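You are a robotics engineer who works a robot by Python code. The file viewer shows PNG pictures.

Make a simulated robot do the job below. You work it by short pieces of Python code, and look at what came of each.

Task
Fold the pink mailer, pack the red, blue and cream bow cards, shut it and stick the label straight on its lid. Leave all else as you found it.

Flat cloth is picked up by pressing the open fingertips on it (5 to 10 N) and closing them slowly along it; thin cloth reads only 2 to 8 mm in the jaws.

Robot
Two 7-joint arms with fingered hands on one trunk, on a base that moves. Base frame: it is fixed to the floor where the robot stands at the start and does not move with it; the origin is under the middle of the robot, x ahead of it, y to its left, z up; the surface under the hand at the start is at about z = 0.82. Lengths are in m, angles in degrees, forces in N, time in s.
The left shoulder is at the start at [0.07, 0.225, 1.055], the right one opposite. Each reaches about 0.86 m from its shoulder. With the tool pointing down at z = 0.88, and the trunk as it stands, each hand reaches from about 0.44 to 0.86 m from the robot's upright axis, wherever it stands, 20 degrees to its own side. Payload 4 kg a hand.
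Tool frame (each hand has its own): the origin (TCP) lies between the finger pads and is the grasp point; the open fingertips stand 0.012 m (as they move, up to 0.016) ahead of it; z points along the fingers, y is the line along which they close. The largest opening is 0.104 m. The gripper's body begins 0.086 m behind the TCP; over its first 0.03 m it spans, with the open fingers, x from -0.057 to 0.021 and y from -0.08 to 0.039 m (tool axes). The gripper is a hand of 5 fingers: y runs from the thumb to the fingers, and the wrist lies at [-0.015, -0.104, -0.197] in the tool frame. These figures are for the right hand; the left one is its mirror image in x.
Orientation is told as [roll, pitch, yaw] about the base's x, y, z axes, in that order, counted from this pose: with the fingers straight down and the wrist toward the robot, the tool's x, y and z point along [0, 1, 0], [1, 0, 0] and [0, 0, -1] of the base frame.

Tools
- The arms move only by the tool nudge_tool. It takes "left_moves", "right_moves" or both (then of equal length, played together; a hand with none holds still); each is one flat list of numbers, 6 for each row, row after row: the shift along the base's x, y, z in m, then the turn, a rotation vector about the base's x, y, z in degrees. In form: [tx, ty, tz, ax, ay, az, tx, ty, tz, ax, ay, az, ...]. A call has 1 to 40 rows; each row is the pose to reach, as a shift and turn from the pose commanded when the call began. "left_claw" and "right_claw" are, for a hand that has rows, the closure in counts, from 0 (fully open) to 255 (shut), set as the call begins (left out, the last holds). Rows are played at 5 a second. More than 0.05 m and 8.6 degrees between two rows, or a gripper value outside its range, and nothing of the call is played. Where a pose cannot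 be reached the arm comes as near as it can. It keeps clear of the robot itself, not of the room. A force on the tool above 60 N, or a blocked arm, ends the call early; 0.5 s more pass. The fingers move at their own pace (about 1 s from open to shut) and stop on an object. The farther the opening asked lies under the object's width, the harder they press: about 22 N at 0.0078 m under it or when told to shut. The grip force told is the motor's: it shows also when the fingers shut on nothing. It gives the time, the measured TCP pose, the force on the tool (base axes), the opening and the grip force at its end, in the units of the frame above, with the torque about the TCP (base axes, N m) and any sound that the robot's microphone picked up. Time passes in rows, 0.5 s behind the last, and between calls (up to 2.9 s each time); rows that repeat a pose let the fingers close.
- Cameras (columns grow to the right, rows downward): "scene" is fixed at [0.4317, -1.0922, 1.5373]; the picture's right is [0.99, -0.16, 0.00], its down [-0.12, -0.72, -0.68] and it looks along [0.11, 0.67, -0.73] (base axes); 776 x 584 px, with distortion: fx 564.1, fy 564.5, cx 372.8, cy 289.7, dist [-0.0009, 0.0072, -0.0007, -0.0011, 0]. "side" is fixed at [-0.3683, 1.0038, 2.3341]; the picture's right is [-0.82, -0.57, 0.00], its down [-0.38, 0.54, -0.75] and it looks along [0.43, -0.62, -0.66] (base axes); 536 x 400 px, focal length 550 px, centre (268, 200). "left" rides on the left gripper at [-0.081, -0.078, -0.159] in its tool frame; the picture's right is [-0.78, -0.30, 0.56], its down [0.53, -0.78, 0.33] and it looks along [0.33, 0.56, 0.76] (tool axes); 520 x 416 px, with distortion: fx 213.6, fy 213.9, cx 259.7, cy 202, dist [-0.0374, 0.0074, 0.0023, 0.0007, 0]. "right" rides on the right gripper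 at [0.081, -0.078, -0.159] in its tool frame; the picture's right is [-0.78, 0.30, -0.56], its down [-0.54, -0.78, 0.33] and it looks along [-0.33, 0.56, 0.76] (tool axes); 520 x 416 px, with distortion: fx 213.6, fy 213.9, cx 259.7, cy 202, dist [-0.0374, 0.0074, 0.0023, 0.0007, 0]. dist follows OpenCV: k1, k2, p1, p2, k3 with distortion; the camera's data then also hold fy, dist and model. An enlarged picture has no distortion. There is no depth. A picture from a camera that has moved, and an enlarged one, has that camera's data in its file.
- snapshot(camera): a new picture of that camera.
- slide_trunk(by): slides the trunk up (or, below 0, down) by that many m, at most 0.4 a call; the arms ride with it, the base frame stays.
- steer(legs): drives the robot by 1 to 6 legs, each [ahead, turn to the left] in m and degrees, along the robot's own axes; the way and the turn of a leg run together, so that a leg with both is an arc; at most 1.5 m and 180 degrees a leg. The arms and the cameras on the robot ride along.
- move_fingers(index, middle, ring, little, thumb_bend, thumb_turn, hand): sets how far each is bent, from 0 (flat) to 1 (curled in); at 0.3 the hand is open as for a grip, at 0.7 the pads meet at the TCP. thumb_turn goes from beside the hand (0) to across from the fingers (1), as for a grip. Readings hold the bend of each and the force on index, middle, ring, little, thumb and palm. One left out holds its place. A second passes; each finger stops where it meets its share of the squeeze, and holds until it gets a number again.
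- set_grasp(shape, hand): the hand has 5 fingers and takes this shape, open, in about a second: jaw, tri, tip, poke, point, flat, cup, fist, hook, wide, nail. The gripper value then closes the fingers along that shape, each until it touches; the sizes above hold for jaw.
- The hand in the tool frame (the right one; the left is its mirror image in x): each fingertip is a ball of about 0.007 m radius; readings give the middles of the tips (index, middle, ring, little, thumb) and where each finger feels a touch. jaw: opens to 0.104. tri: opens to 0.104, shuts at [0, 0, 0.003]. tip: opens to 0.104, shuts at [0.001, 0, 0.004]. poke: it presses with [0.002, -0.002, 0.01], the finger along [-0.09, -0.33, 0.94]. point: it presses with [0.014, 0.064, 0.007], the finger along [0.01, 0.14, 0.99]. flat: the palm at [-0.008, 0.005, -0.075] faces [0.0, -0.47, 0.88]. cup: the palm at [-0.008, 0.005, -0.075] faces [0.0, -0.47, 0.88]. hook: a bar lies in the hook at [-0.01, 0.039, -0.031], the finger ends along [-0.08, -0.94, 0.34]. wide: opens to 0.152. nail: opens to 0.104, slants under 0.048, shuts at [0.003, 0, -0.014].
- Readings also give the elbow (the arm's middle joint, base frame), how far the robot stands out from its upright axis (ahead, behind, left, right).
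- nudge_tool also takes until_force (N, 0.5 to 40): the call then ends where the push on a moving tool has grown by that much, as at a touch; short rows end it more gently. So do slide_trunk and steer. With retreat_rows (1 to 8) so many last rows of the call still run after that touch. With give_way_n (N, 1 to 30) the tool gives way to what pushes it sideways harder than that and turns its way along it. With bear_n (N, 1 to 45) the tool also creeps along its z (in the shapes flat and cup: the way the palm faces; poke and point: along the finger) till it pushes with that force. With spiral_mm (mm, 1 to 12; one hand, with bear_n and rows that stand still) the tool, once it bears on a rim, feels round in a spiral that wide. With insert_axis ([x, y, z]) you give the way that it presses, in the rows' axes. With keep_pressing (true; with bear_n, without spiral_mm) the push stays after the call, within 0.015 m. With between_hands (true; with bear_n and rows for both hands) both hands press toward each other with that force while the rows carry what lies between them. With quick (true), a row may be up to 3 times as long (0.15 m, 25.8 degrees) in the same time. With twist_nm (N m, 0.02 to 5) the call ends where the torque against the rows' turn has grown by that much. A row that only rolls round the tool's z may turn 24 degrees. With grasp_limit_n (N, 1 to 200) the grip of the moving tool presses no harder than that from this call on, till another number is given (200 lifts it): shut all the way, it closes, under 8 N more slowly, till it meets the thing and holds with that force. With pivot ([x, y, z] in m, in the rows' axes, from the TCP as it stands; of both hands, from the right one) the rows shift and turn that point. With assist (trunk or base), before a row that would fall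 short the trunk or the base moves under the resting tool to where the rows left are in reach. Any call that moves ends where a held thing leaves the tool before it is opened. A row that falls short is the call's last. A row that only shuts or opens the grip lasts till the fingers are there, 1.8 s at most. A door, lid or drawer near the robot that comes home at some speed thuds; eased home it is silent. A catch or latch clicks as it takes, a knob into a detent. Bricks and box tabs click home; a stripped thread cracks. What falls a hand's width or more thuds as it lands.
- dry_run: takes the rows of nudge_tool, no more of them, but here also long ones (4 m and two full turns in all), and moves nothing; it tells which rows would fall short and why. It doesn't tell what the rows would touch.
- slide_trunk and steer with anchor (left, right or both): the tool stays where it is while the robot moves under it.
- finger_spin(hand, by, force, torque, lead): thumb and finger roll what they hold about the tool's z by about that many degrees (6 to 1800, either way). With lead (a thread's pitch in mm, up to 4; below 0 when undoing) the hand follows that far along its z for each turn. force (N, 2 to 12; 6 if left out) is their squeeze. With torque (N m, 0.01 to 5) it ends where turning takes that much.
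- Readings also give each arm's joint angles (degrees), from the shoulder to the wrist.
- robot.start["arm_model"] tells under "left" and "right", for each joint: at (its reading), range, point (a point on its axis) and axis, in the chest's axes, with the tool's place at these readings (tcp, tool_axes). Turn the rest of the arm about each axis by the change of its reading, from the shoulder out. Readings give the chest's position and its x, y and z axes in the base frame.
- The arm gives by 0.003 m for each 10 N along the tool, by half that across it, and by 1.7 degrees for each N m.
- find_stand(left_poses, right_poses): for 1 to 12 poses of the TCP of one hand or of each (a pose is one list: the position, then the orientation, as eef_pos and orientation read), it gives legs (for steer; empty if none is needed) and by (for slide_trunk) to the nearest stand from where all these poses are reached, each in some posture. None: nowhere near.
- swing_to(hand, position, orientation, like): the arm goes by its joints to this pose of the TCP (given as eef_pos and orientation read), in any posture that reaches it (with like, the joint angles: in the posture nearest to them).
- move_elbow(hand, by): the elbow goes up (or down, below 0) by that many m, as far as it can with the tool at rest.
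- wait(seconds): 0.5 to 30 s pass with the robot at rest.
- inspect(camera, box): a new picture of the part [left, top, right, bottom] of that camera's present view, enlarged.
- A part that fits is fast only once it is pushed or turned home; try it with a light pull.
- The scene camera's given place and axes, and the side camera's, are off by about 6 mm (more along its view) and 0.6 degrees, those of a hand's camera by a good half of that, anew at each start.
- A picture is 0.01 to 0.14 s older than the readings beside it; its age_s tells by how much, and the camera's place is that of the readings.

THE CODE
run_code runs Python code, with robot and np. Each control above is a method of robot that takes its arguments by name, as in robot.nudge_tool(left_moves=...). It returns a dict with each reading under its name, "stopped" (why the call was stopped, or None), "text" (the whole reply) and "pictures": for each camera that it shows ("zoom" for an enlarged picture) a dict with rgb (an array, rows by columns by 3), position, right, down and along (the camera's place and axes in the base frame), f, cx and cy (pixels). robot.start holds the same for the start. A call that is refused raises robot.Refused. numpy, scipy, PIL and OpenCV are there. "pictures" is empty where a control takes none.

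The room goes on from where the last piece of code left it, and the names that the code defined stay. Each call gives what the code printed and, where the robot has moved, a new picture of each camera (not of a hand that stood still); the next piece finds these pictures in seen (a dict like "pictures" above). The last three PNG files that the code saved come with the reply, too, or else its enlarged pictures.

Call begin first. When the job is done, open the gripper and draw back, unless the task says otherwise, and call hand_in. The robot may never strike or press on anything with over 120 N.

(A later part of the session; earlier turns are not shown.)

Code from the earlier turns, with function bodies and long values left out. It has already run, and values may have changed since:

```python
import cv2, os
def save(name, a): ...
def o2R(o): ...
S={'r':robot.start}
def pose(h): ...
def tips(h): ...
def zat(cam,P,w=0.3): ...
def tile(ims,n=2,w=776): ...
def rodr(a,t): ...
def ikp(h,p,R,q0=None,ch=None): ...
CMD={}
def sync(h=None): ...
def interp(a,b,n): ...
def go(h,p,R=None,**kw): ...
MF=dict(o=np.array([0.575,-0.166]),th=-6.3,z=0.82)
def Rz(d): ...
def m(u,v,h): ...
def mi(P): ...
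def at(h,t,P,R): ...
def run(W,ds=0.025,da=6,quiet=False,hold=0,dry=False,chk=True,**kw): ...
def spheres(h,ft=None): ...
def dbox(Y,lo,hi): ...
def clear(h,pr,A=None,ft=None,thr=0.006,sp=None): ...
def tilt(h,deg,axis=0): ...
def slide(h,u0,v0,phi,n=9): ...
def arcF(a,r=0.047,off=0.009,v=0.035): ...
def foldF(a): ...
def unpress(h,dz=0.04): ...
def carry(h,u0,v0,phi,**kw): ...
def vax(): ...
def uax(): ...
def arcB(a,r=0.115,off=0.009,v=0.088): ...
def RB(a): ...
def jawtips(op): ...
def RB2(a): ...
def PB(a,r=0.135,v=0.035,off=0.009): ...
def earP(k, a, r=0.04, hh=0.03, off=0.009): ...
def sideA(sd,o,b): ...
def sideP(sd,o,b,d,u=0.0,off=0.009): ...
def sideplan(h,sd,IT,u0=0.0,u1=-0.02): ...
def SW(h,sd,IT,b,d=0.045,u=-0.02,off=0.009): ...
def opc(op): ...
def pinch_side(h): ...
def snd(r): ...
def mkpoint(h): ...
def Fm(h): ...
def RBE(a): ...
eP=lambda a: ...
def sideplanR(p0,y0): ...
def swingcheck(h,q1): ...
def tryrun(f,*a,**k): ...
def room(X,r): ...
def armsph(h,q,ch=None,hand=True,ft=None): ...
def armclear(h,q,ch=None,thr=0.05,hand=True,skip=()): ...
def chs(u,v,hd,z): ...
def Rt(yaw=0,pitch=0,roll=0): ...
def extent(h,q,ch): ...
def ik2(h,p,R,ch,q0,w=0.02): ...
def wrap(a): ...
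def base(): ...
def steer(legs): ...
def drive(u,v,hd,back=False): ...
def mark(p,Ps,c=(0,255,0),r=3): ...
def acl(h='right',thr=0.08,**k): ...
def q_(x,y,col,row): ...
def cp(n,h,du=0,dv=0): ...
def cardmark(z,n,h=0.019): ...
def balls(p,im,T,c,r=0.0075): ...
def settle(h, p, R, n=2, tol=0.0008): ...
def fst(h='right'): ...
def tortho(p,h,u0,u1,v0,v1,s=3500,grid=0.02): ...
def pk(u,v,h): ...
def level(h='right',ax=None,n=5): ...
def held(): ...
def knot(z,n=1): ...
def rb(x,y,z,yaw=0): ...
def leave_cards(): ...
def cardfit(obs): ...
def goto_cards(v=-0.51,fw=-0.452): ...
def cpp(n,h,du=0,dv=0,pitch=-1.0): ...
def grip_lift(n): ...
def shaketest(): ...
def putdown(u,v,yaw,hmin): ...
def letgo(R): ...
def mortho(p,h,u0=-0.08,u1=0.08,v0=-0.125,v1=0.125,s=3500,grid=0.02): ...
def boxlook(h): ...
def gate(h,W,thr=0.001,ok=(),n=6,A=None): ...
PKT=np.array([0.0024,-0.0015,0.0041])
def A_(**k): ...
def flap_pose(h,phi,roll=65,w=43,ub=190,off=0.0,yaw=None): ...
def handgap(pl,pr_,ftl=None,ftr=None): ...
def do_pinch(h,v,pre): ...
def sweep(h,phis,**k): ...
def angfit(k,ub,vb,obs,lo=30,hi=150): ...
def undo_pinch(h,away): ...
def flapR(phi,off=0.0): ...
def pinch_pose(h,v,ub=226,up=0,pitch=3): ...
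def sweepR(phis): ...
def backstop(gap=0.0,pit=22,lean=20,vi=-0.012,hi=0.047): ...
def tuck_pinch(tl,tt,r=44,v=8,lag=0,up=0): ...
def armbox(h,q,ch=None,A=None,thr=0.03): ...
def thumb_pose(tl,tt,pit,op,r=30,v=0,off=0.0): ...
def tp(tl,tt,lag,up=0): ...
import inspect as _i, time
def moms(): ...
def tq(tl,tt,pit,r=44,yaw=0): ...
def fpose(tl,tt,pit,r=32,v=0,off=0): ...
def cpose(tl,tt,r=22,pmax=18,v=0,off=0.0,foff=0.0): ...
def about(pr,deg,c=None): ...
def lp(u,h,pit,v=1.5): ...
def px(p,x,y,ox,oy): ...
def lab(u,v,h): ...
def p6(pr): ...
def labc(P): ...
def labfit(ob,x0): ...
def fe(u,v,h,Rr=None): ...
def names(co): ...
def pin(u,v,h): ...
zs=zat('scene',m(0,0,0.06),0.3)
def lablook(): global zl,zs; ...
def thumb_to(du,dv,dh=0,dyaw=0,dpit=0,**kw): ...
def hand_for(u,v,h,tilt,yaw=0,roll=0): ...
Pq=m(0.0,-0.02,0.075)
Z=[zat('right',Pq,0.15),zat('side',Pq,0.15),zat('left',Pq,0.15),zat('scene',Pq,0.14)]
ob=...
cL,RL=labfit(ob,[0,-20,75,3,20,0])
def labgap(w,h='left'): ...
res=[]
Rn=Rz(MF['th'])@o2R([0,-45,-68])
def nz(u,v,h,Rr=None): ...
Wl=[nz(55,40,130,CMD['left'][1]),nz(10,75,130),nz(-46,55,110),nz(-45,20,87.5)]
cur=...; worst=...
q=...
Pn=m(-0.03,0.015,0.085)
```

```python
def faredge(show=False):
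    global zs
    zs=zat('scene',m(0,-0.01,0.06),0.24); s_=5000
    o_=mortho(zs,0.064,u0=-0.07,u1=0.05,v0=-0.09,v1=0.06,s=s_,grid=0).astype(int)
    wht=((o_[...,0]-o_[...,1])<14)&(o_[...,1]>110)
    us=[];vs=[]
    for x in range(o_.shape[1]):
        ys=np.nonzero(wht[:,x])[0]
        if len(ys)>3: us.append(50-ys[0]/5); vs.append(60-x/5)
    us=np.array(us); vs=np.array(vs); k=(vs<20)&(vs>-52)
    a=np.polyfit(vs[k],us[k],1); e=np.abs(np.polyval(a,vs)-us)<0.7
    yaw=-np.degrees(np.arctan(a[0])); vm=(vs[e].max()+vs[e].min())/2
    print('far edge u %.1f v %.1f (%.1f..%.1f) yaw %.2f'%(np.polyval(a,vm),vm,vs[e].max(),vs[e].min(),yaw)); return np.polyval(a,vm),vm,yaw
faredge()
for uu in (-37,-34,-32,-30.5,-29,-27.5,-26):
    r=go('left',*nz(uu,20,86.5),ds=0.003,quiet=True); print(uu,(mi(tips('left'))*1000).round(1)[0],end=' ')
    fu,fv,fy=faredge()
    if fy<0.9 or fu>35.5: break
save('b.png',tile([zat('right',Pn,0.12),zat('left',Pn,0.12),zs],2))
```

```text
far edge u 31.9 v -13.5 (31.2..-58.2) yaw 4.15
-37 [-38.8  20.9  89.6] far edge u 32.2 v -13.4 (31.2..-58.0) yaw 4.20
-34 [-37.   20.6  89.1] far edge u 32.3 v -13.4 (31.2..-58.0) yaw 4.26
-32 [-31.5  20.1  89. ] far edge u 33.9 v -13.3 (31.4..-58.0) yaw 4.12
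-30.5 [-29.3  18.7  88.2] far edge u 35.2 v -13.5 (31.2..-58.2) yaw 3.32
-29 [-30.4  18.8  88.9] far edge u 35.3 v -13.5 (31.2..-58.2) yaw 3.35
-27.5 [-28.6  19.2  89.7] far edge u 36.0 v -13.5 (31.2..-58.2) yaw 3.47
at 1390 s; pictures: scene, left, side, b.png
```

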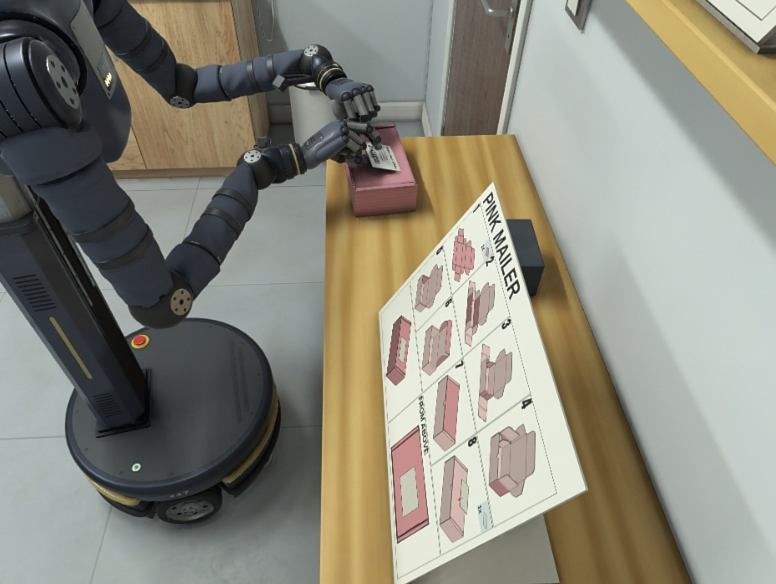

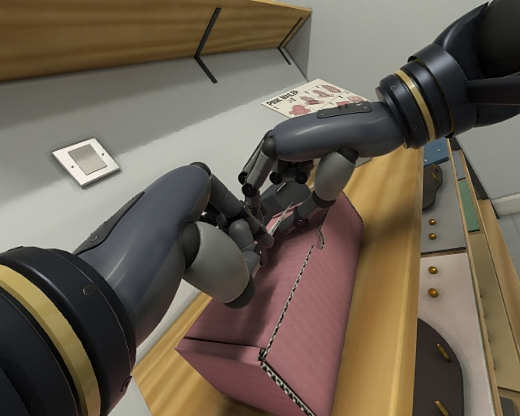

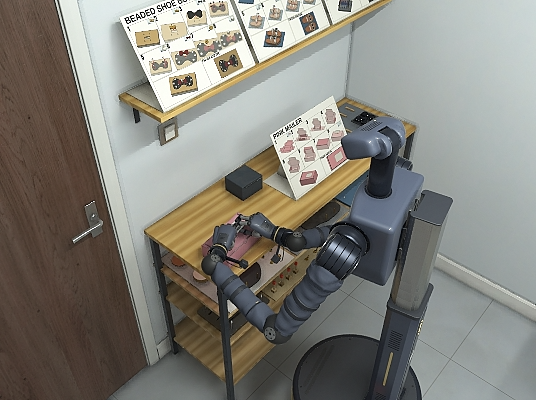

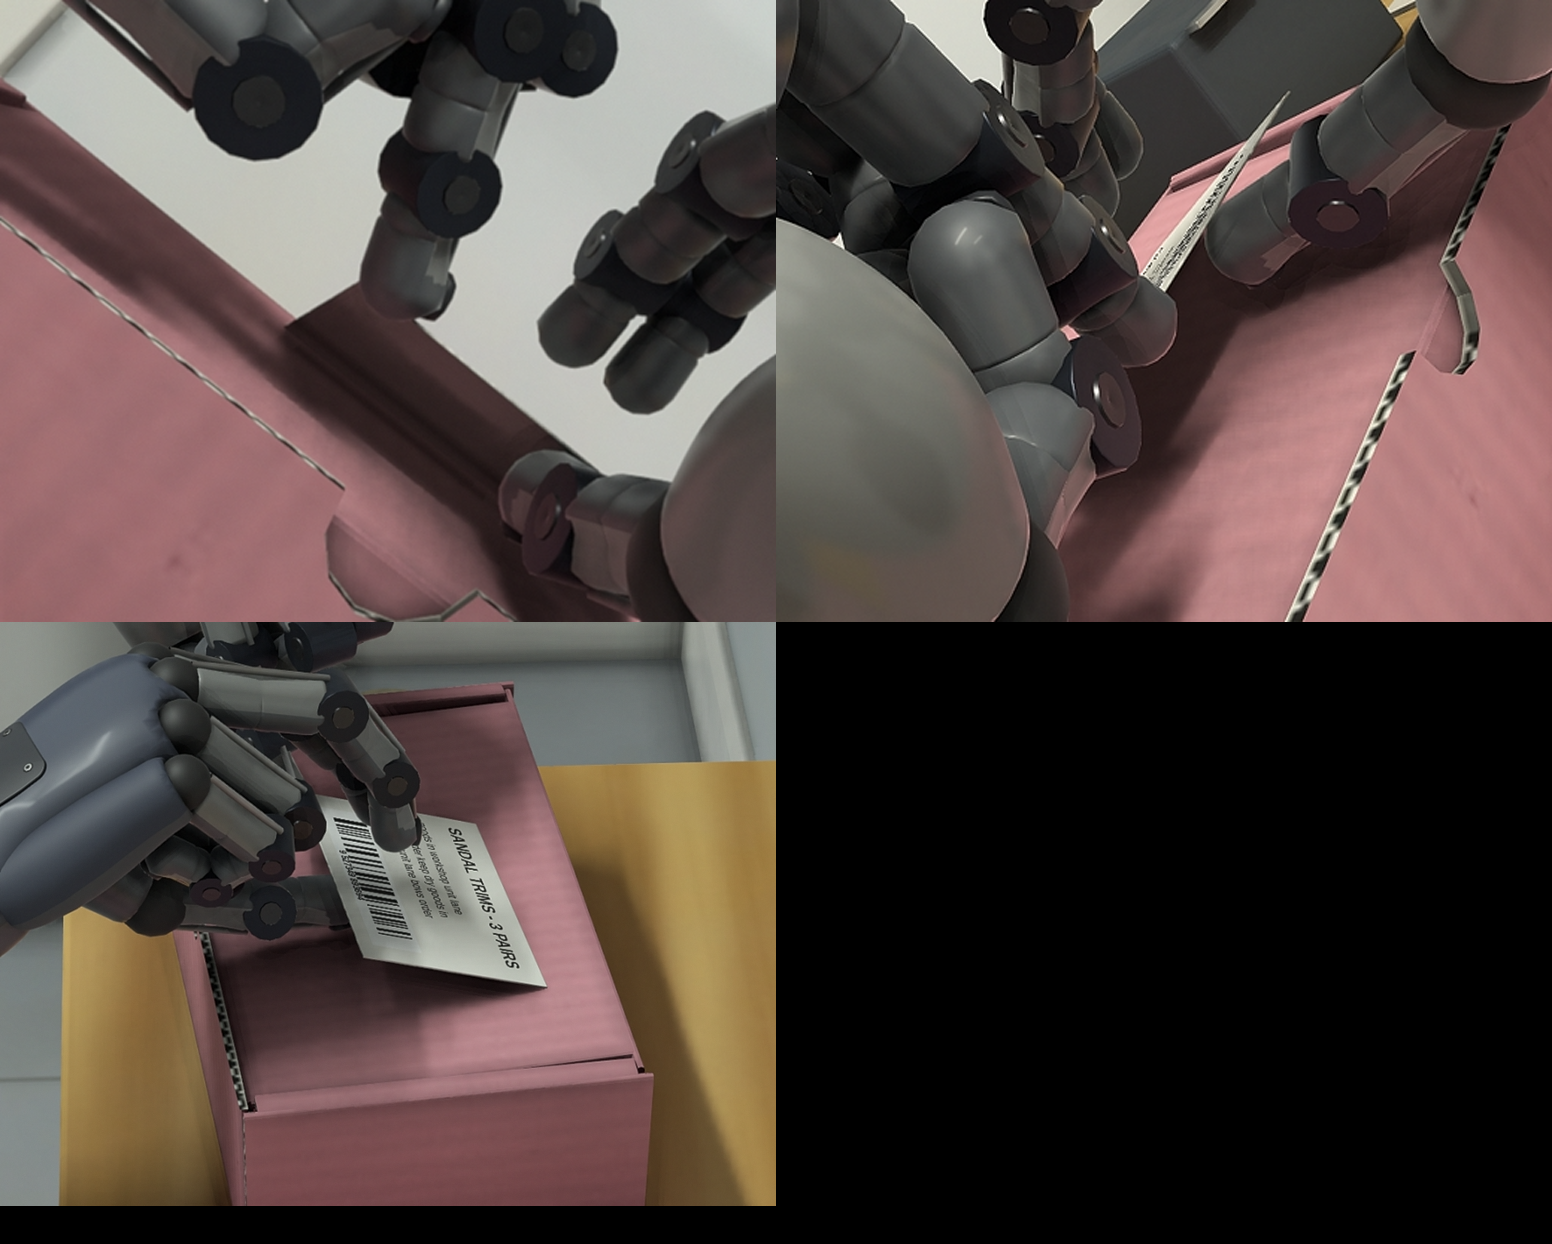

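```python
sync(); TH=np.array(S['r']['right_fingertips'][4])
r=run({'left':[nz(-40,22,90)],'right':[thumb_to(6,0,-2)]},ds=0.002,quiet=True); print((mi(tips('right'))*1000).round(1)[4]); faredge()
Wl=[nz(-46,55,110),nz(10,75,130),pin(55,40,130),pin(56,-16,105)]
cur=CMD['left']; worst=99
for w in Wl:
    for pr_ in interp(cur,w,6):
        worst=min(worst,handgap(pr_,pose('right'))[2]); assert not clear('left',pr_,thr=0.008)
    cur=w
print('worst',worst); assert worst>10
r=run({'left':Wl},ds=0.025,da=7,quiet=True); fu,fv,fy=faredge()
r=go('left',*pin(fu+11,-16,72.5),ds=0.008); print((mi(tips('left'))*1000).round(1)[0]); faredge()
lablook()
```

```text
[-13.7 -23.4  74.5]
far edge u 38.3 v -13.2 (31.6..-58.0) yaw 4.42
worst 26
far edge u 39.4 v -13.1 (31.4..-57.6) yaw 5.58
  left [ 0.647  -0.1456  0.8964] [-9.6, -18.3, -82.5] F [0.4, -0.3, 0.5] ff [0.0, 0.1, 0.1, 0.0, 0.1, 0.0] op 0.0001 q [59, 6, -36, 41, 88, -82, -71]
[ 51.9 -16.6  74.4]
far edge u 39.8 v -13.4 (30.8..-57.6) yaw 5.00
at 1397 s; pictures: scene, right, left, side, a.png
```

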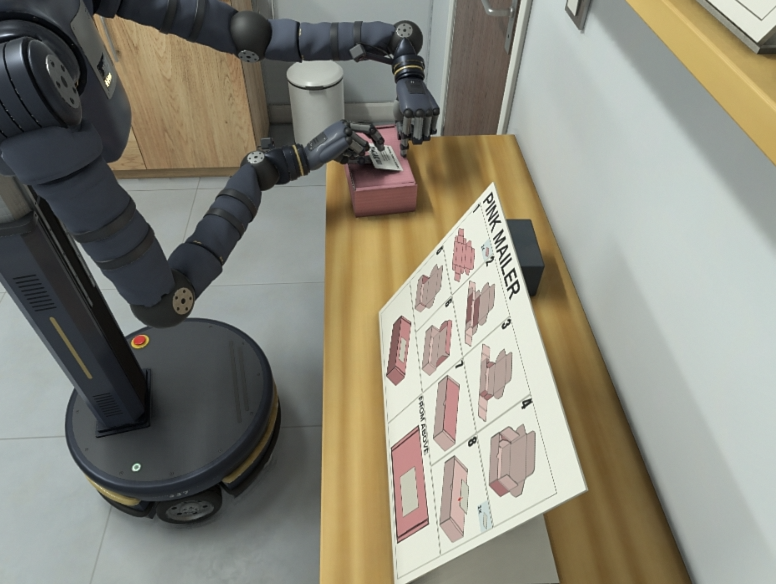

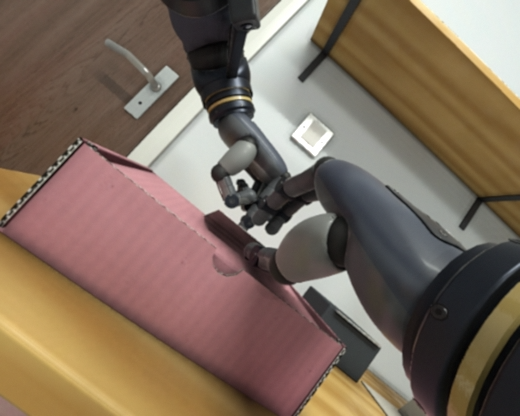

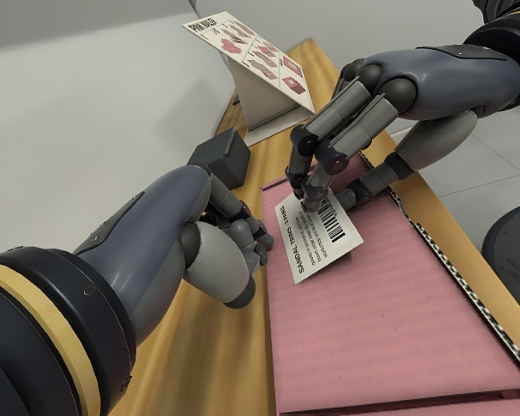

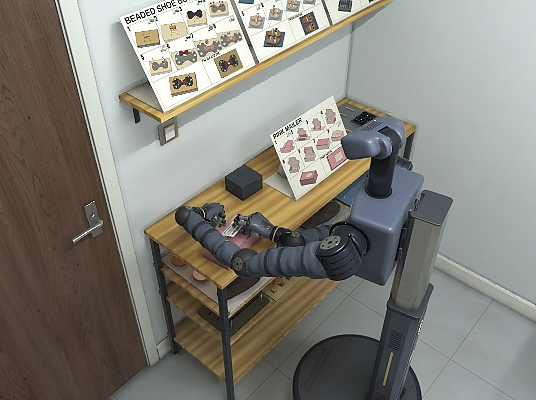

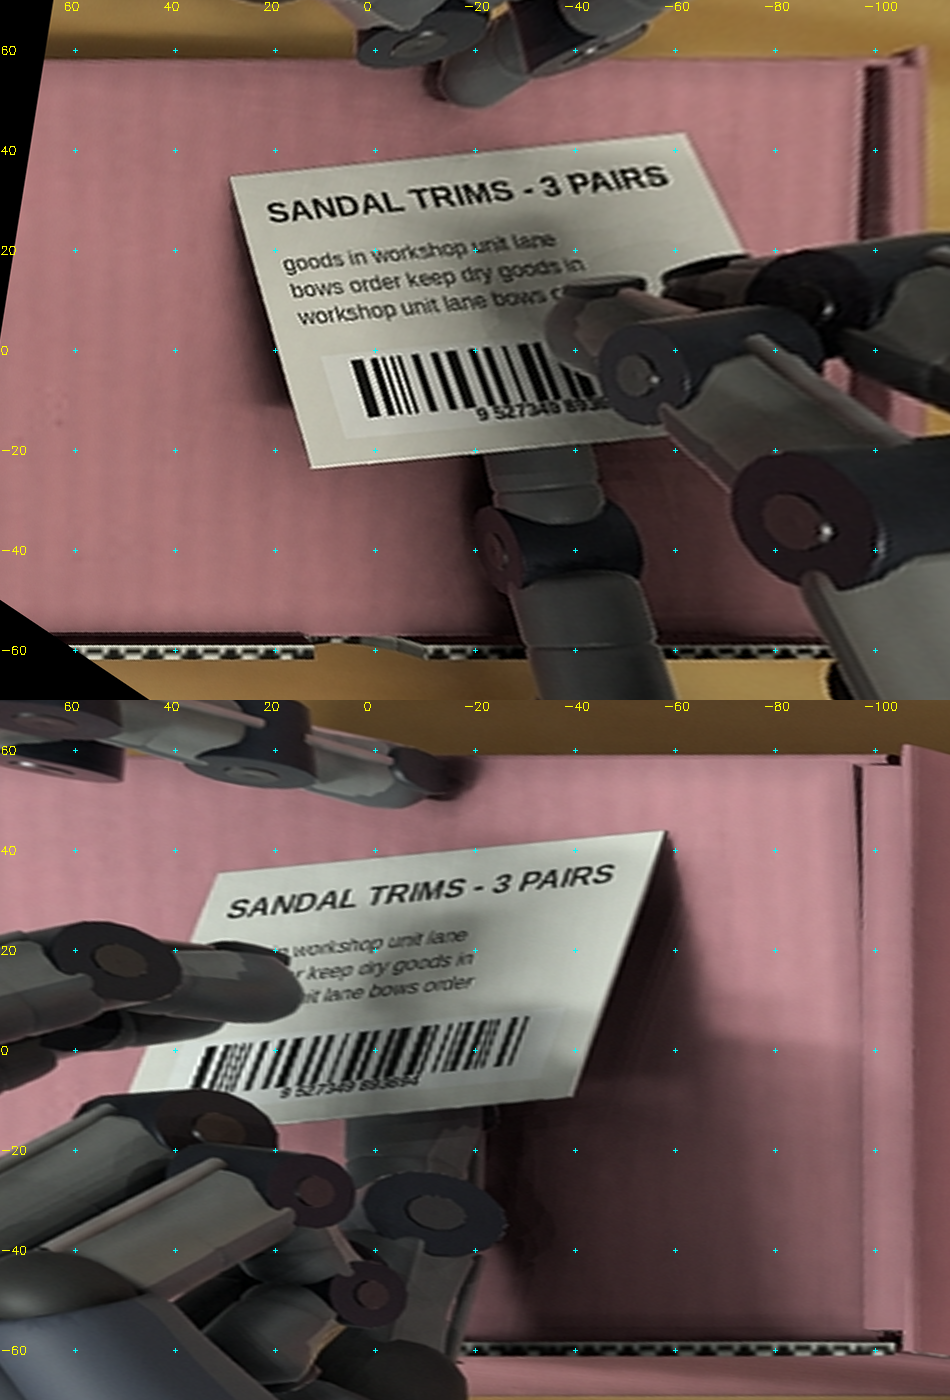

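```python
def faredge(cam='scene'):
    global zs
    zs=zat(cam,m(0,-0.01,0.06),0.24); s_=5000
    o_=mortho(zs,0.064,u0=-0.07,u1=0.055,v0=-0.09,v1=0.06,s=s_,grid=0).astype(int)
    wht=((o_[...,0]-o_[...,1])<14)&(o_[...,1]>140)
    wht=cv2.morphologyEx(wht.astype(np.uint8),cv2.MORPH_OPEN,np.ones((5,5),np.uint8))>0
    us=[];vs=[]
    for x in range(o_.shape[1]):
        ys=np.nonzero(wht[:,x])[0]
        if len(ys)>3: us.append(55-ys[0]/5); vs.append(60-x/5)
    us=np.array(us); vs=np.array(vs); best=None; rs=np.random.RandomState(0)
    for it in range(300):
        i,j=rs.choice(len(us),2,replace=False)
        if abs(vs[i]-vs[j])<15: continue
        a=np.polyfit(vs[[i,j]],us[[i,j]],1)
        if abs(a[0])>0.3: continue
        e=np.abs(np.polyval(a,vs)-us)<0.35
        if best is None or e.sum()>best.sum(): best=e
    a=np.polyfit(vs[best],us[best],1); yaw=-np.degrees(np.arctan(a[0])); vm=vs[best].min()+44.5
    print('far edge u %.1f v %.1f (%.1f..%.1f) yaw %.2f'%(np.polyval(a,vm),vm,vs[best].max(),vs[best].min(),yaw)); return np.polyval(a,vm),vm,yaw
r=go('left',*pin(46,-16,70.3),ds=0.002,quiet=True); print((mi(tips('left'))*1000).round(1)[0],r['left_finger forces'][0]); faredge()
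for uu,vv,dt in ((40,-16,0),(37.5,-17,0),(35,-19,-1.5)):
    r=run({'left':[pin(uu,vv,70.3)],'right':[thumb_to(dt,0,0)]},ds=0.0012,quiet=True); print(uu,(mi(tips('left'))*1000).round(1)[0],r['left_finger forces'][0],(mi(tips('right'))*1000).round(1)[4],end=' ')
    fu,fv,fy=faredge()
    if r['left_finger forces'][0]>2: break
lablook()
```

```text
[ 46.4 -15.5  72.1] 0.6
far edge u 39.8 v -12.7 (31.4..-57.2) yaw 5.61
40 [ 40.2 -18.7  70.8] 2.6 [-13.9 -23.6  74.5] far edge u 37.2 v -12.9 (31.4..-57.4) yaw 5.49
at 1399 s; pictures: scene, left, side, a.png
```

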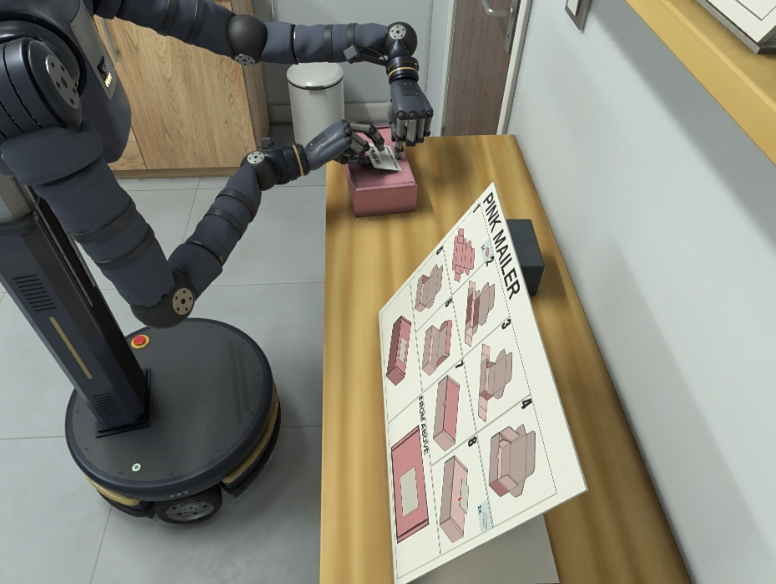

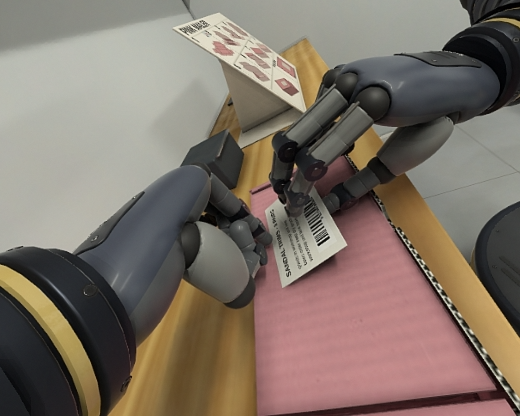

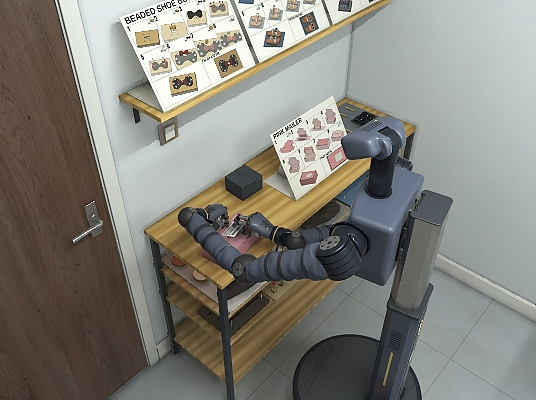

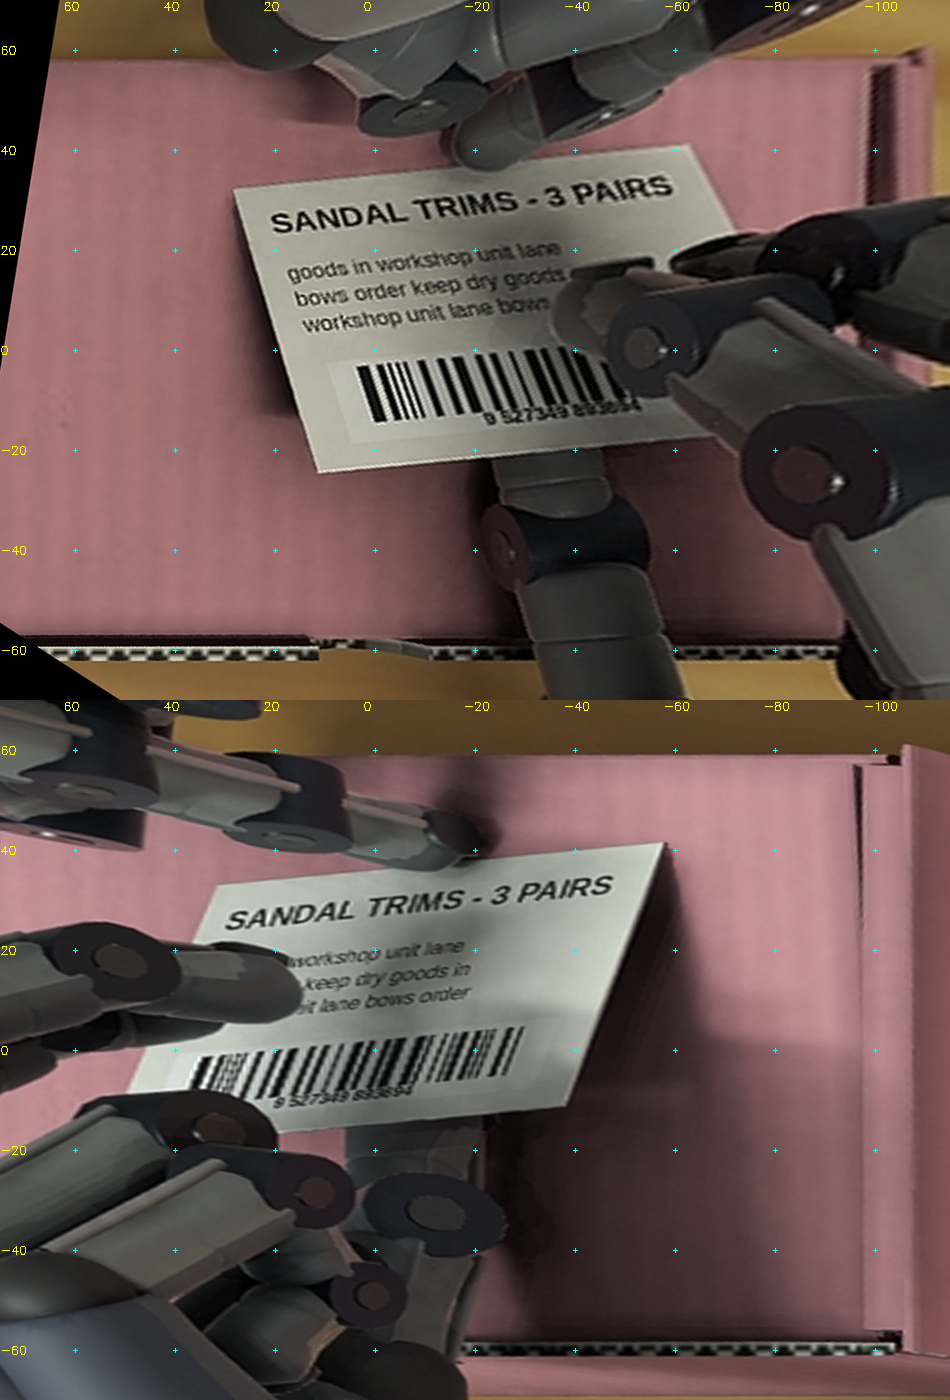

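```python
uu,vv=40,-17
for i in range(5):
    uu-=2; vv-=2
    r=run({'left':[pin(uu,vv,71.2)],'right':[thumb_to(-1.5 if i else 0,0,0)]},ds=0.001,quiet=True); print(uu,vv,(mi(tips('left'))*1000).round(1)[0],r['left_finger forces'][0],(mi(tips('right'))*1000).round(1)[4],end=' ')
    fu,fv,fy=faredge()
    if r['left_finger forces'][0]>3.5 or fy<0.6 or fu<28: break
lablook()
```

```text
38 -19 [ 37.  -18.4  71.8] 1.6 [-13.9 -23.4  74.4] far edge u 33.8 v -12.1 (32.2..-56.6) yaw 5.37
36 -21 [ 37.9 -23.6  72. ] 0.8 [-17.4 -23.5  73.4] far edge u 32.1 v -12.7 (31.4..-57.2) yaw 5.71
34 -23 [ 34.9 -25.4  72.7] 0.6 [-18.  -24.   73.4] far edge u 29.7 v -12.3 (31.6..-56.8) yaw 6.22
32 -25 [ 32.9 -24.2  71.7] 1.1 [-19.2 -23.5  72.7] far edge u 27.7 v -12.7 (31.0..-57.2) yaw 7.15
at 1404 s; pictures: scene, right, left, side, a.png
```

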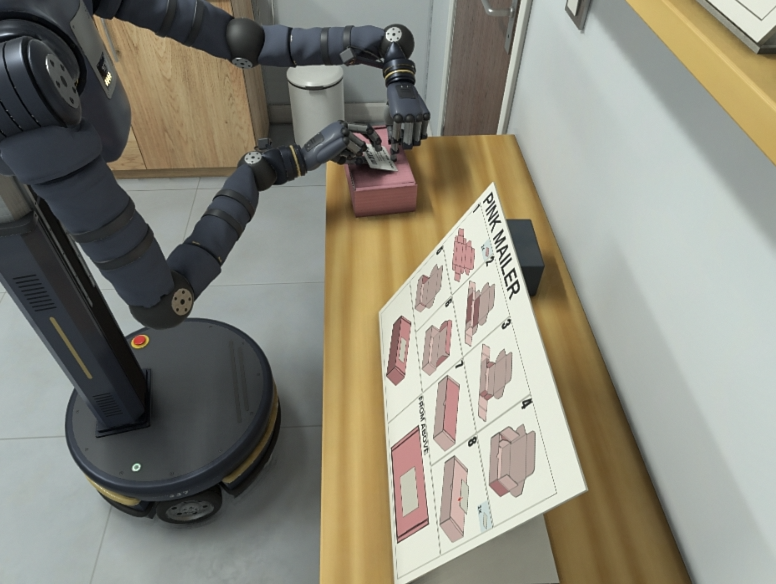

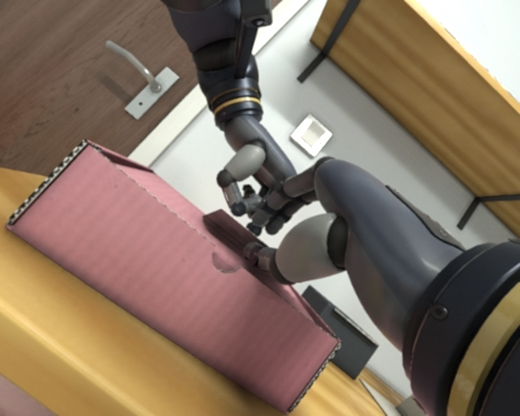

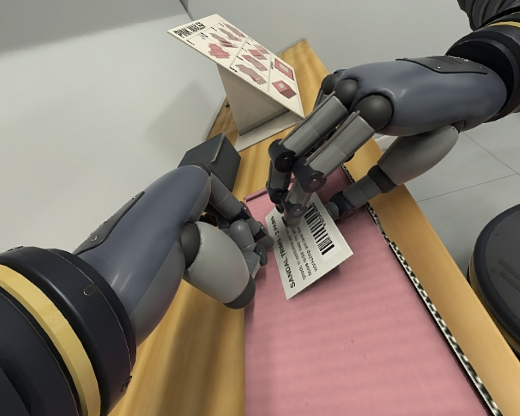

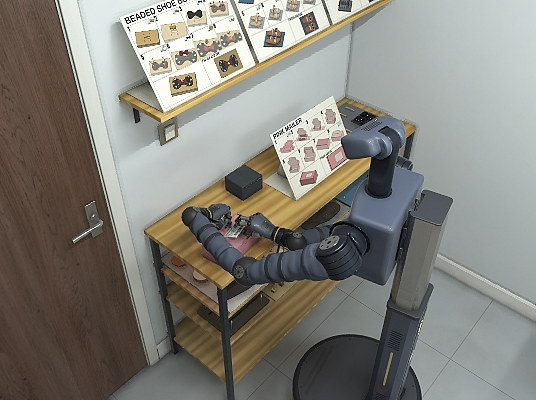

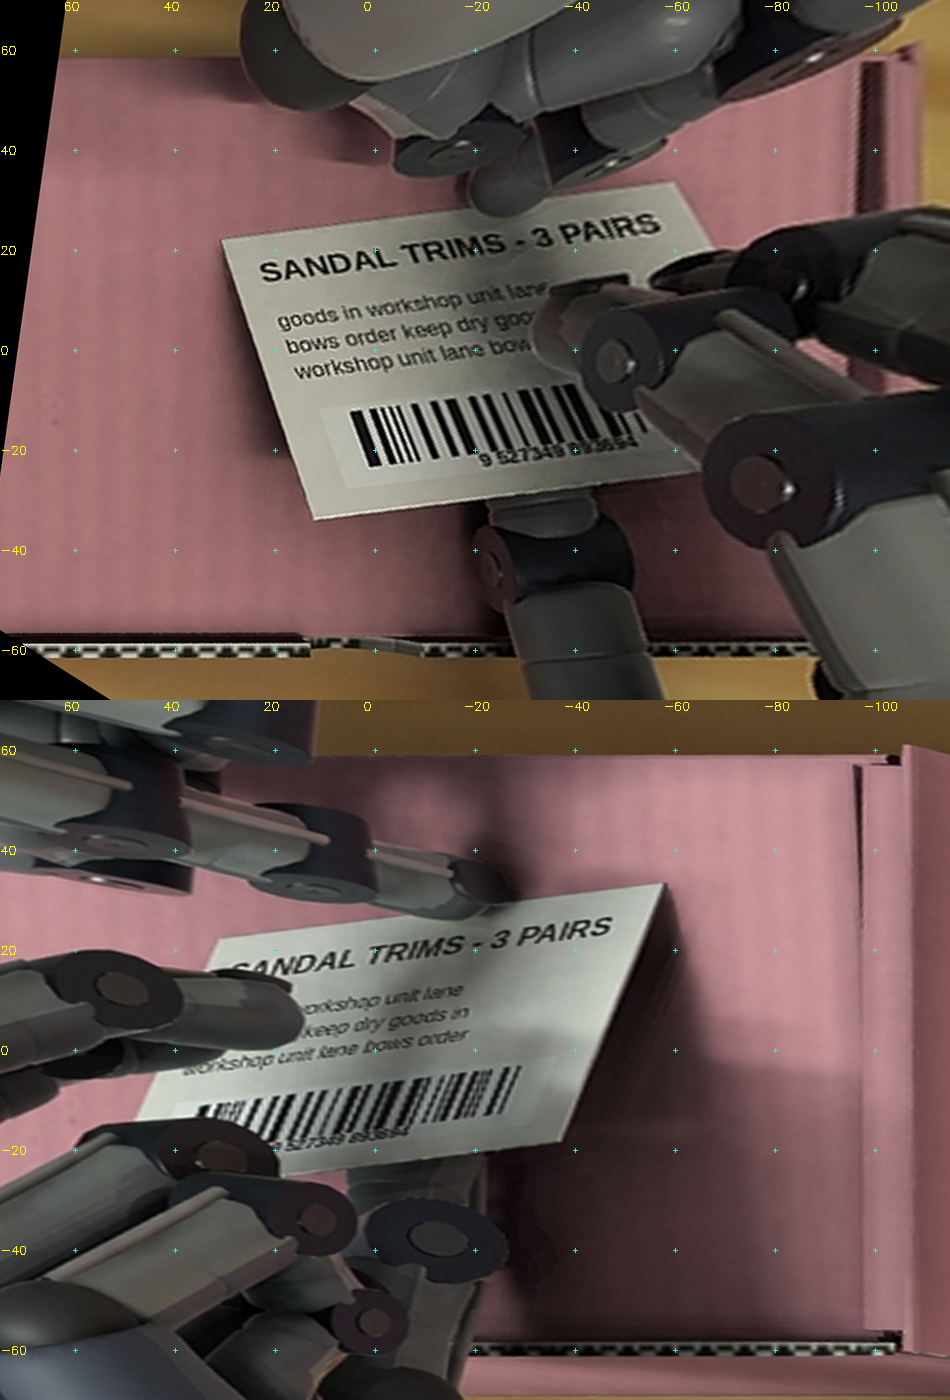

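```python
Wl=[pin(38,-25,74),pin(41,-52,74),pin(39,-52,71.2)]
print([handgap(w,pose('right')) for w in Wl])
r=run({'left':Wl},ds=0.006,quiet=True); print((mi(tips('left'))*1000).round(1)[0],r['left_finger forces'][0]); faredge()
uu=38
for i in range(5):
    uu-=2
    r=run({'left':[pin(uu,-52,71.2)],'right':[thumb_to(0,1.0,0)]},ds=0.001,quiet=True); print(uu,(mi(tips('left'))*1000).round(1)[0],r['left_finger forces'][0],(mi(tips('right'))*1000).round(1)[4],end=' ')
    fu,fv,fy=faredge()
    if r['left_finger forces'][0]>3.5 or fy<0.6 or fu<24: break
lablook()
```

```text
[('ind1', 'mid2', 25), ('thumb1', 'mid2', 26), ('thumb1', 'mid2', 24)]
[ 38.4 -50.4  73.8] 0.1
far edge u 27.6 v -12.1 (31.0..-56.6) yaw 7.10
36 [ 35.1 -53.7  72.3] 0.2 [-18.3 -24.   74. ] far edge u 23.9 v 19.5 (31.6..-25.0) yaw 6.93
at 1407 s; pictures: scene, left, side, a.png
```

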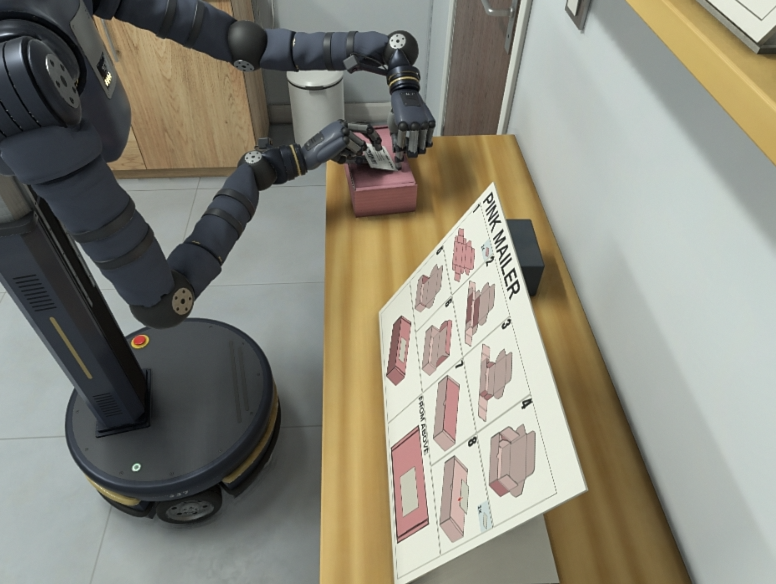

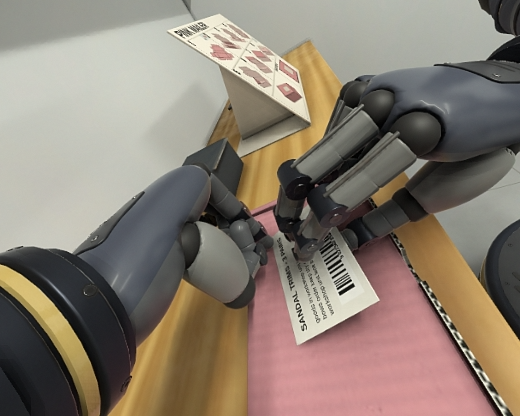

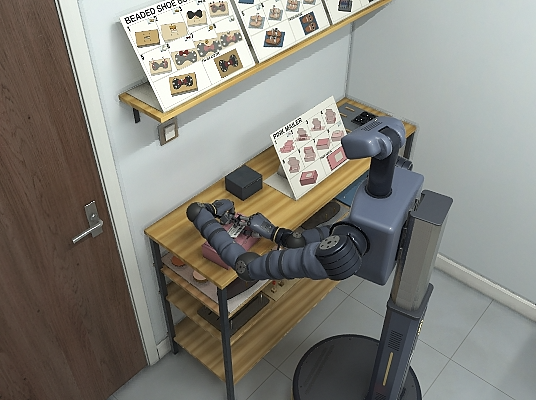

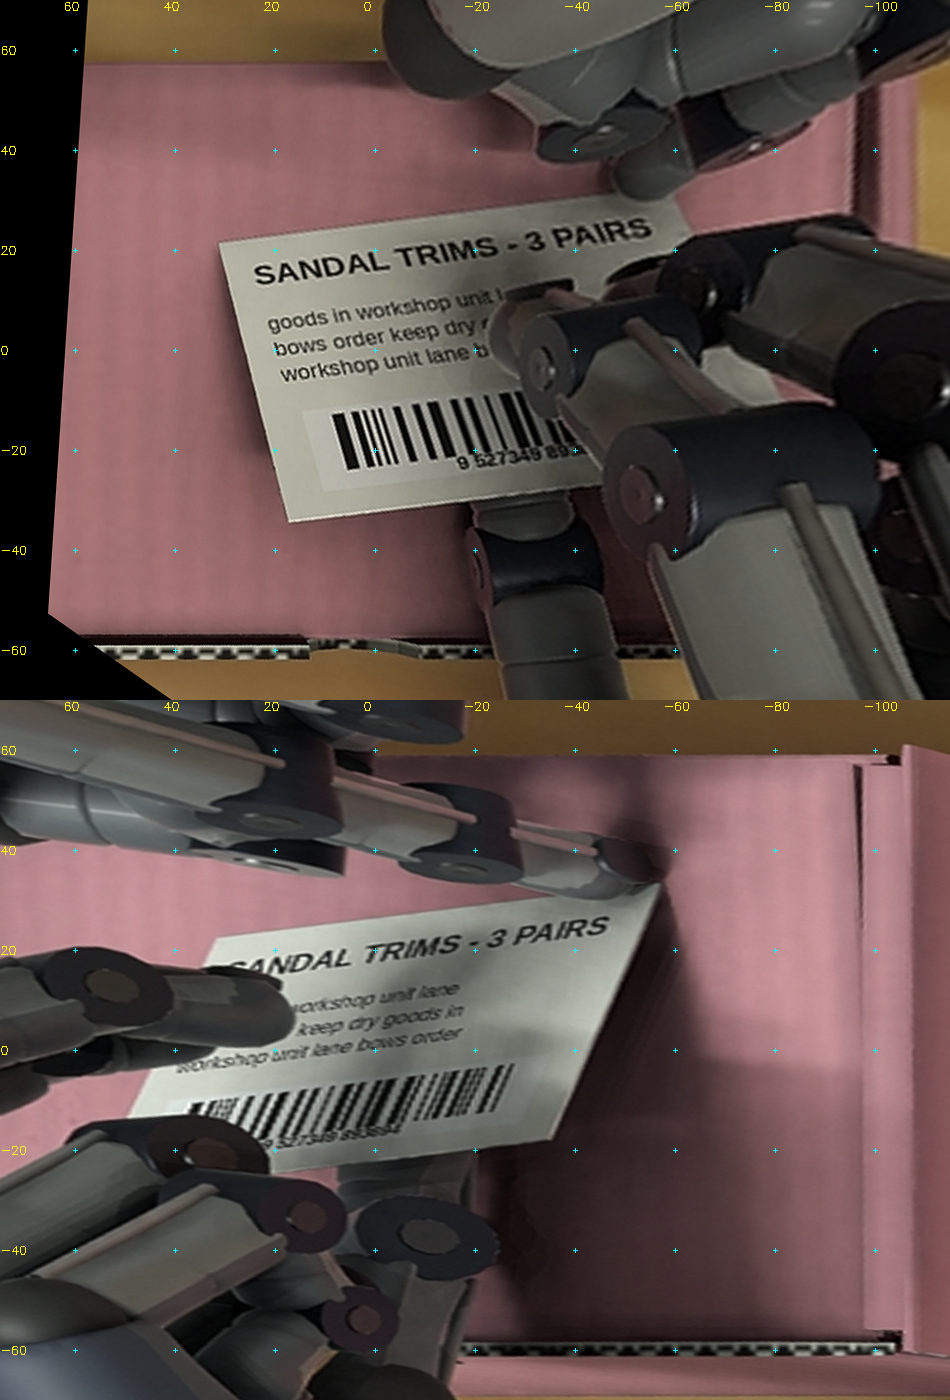

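```python
exec(_i.getsource(faredge).replace("vm=vs[best].min()+44.5","vm=vs[best].max()-44.5").replace("o_[...,1]>140","o_[...,1]>125"))
for i in range(5):
    uu-=2
    r=run({'left':[pin(uu,-49,71.0)],'right':[thumb_to(0,1.0,0)]},ds=0.001,quiet=True); print(uu,(mi(tips('left'))*1000).round(1)[0],r['left_finger forces'][0],(mi(tips('right'))*1000).round(1)[4],end=' ')
    fu,fv,fy=faredge()
    if r['left_finger forces'][0]>3.5 or fy<0.8 or fu<23: break
lablook()
```

```text
34 [ 34.5 -52.3  71.9] 0.0 [-18.1 -22.1  74.3] far edge u 28.3 v -12.5 (32.0..-56.0) yaw 6.05
32 [ 32.8 -51.6  72.5] 0.2 [-17.8 -21.8  73.6] far edge u 28.2 v -12.1 (32.4..-31.4) yaw 5.12
  off left 0.0032 0.4
30 [ 31.8 -53.4  70.5] 0.4 [-19.1 -19.9  73.4] far edge u 27.6 v -12.7 (31.8..-55.8) yaw 3.86
28 [ 26.7 -49.2  73.2] 0.0 [-19.  -19.8  73.5] far edge u 25.3 v -12.3 (32.2..-56.6) yaw 2.46
26 [ 25.8 -52.6  73.8] 0.0 [-18.7 -18.9  74.4] far edge u 25.0 v -13.9 (30.6..-17.6) yaw 1.82
at 1412 s; pictures: scene, right, left, side, a.png
```

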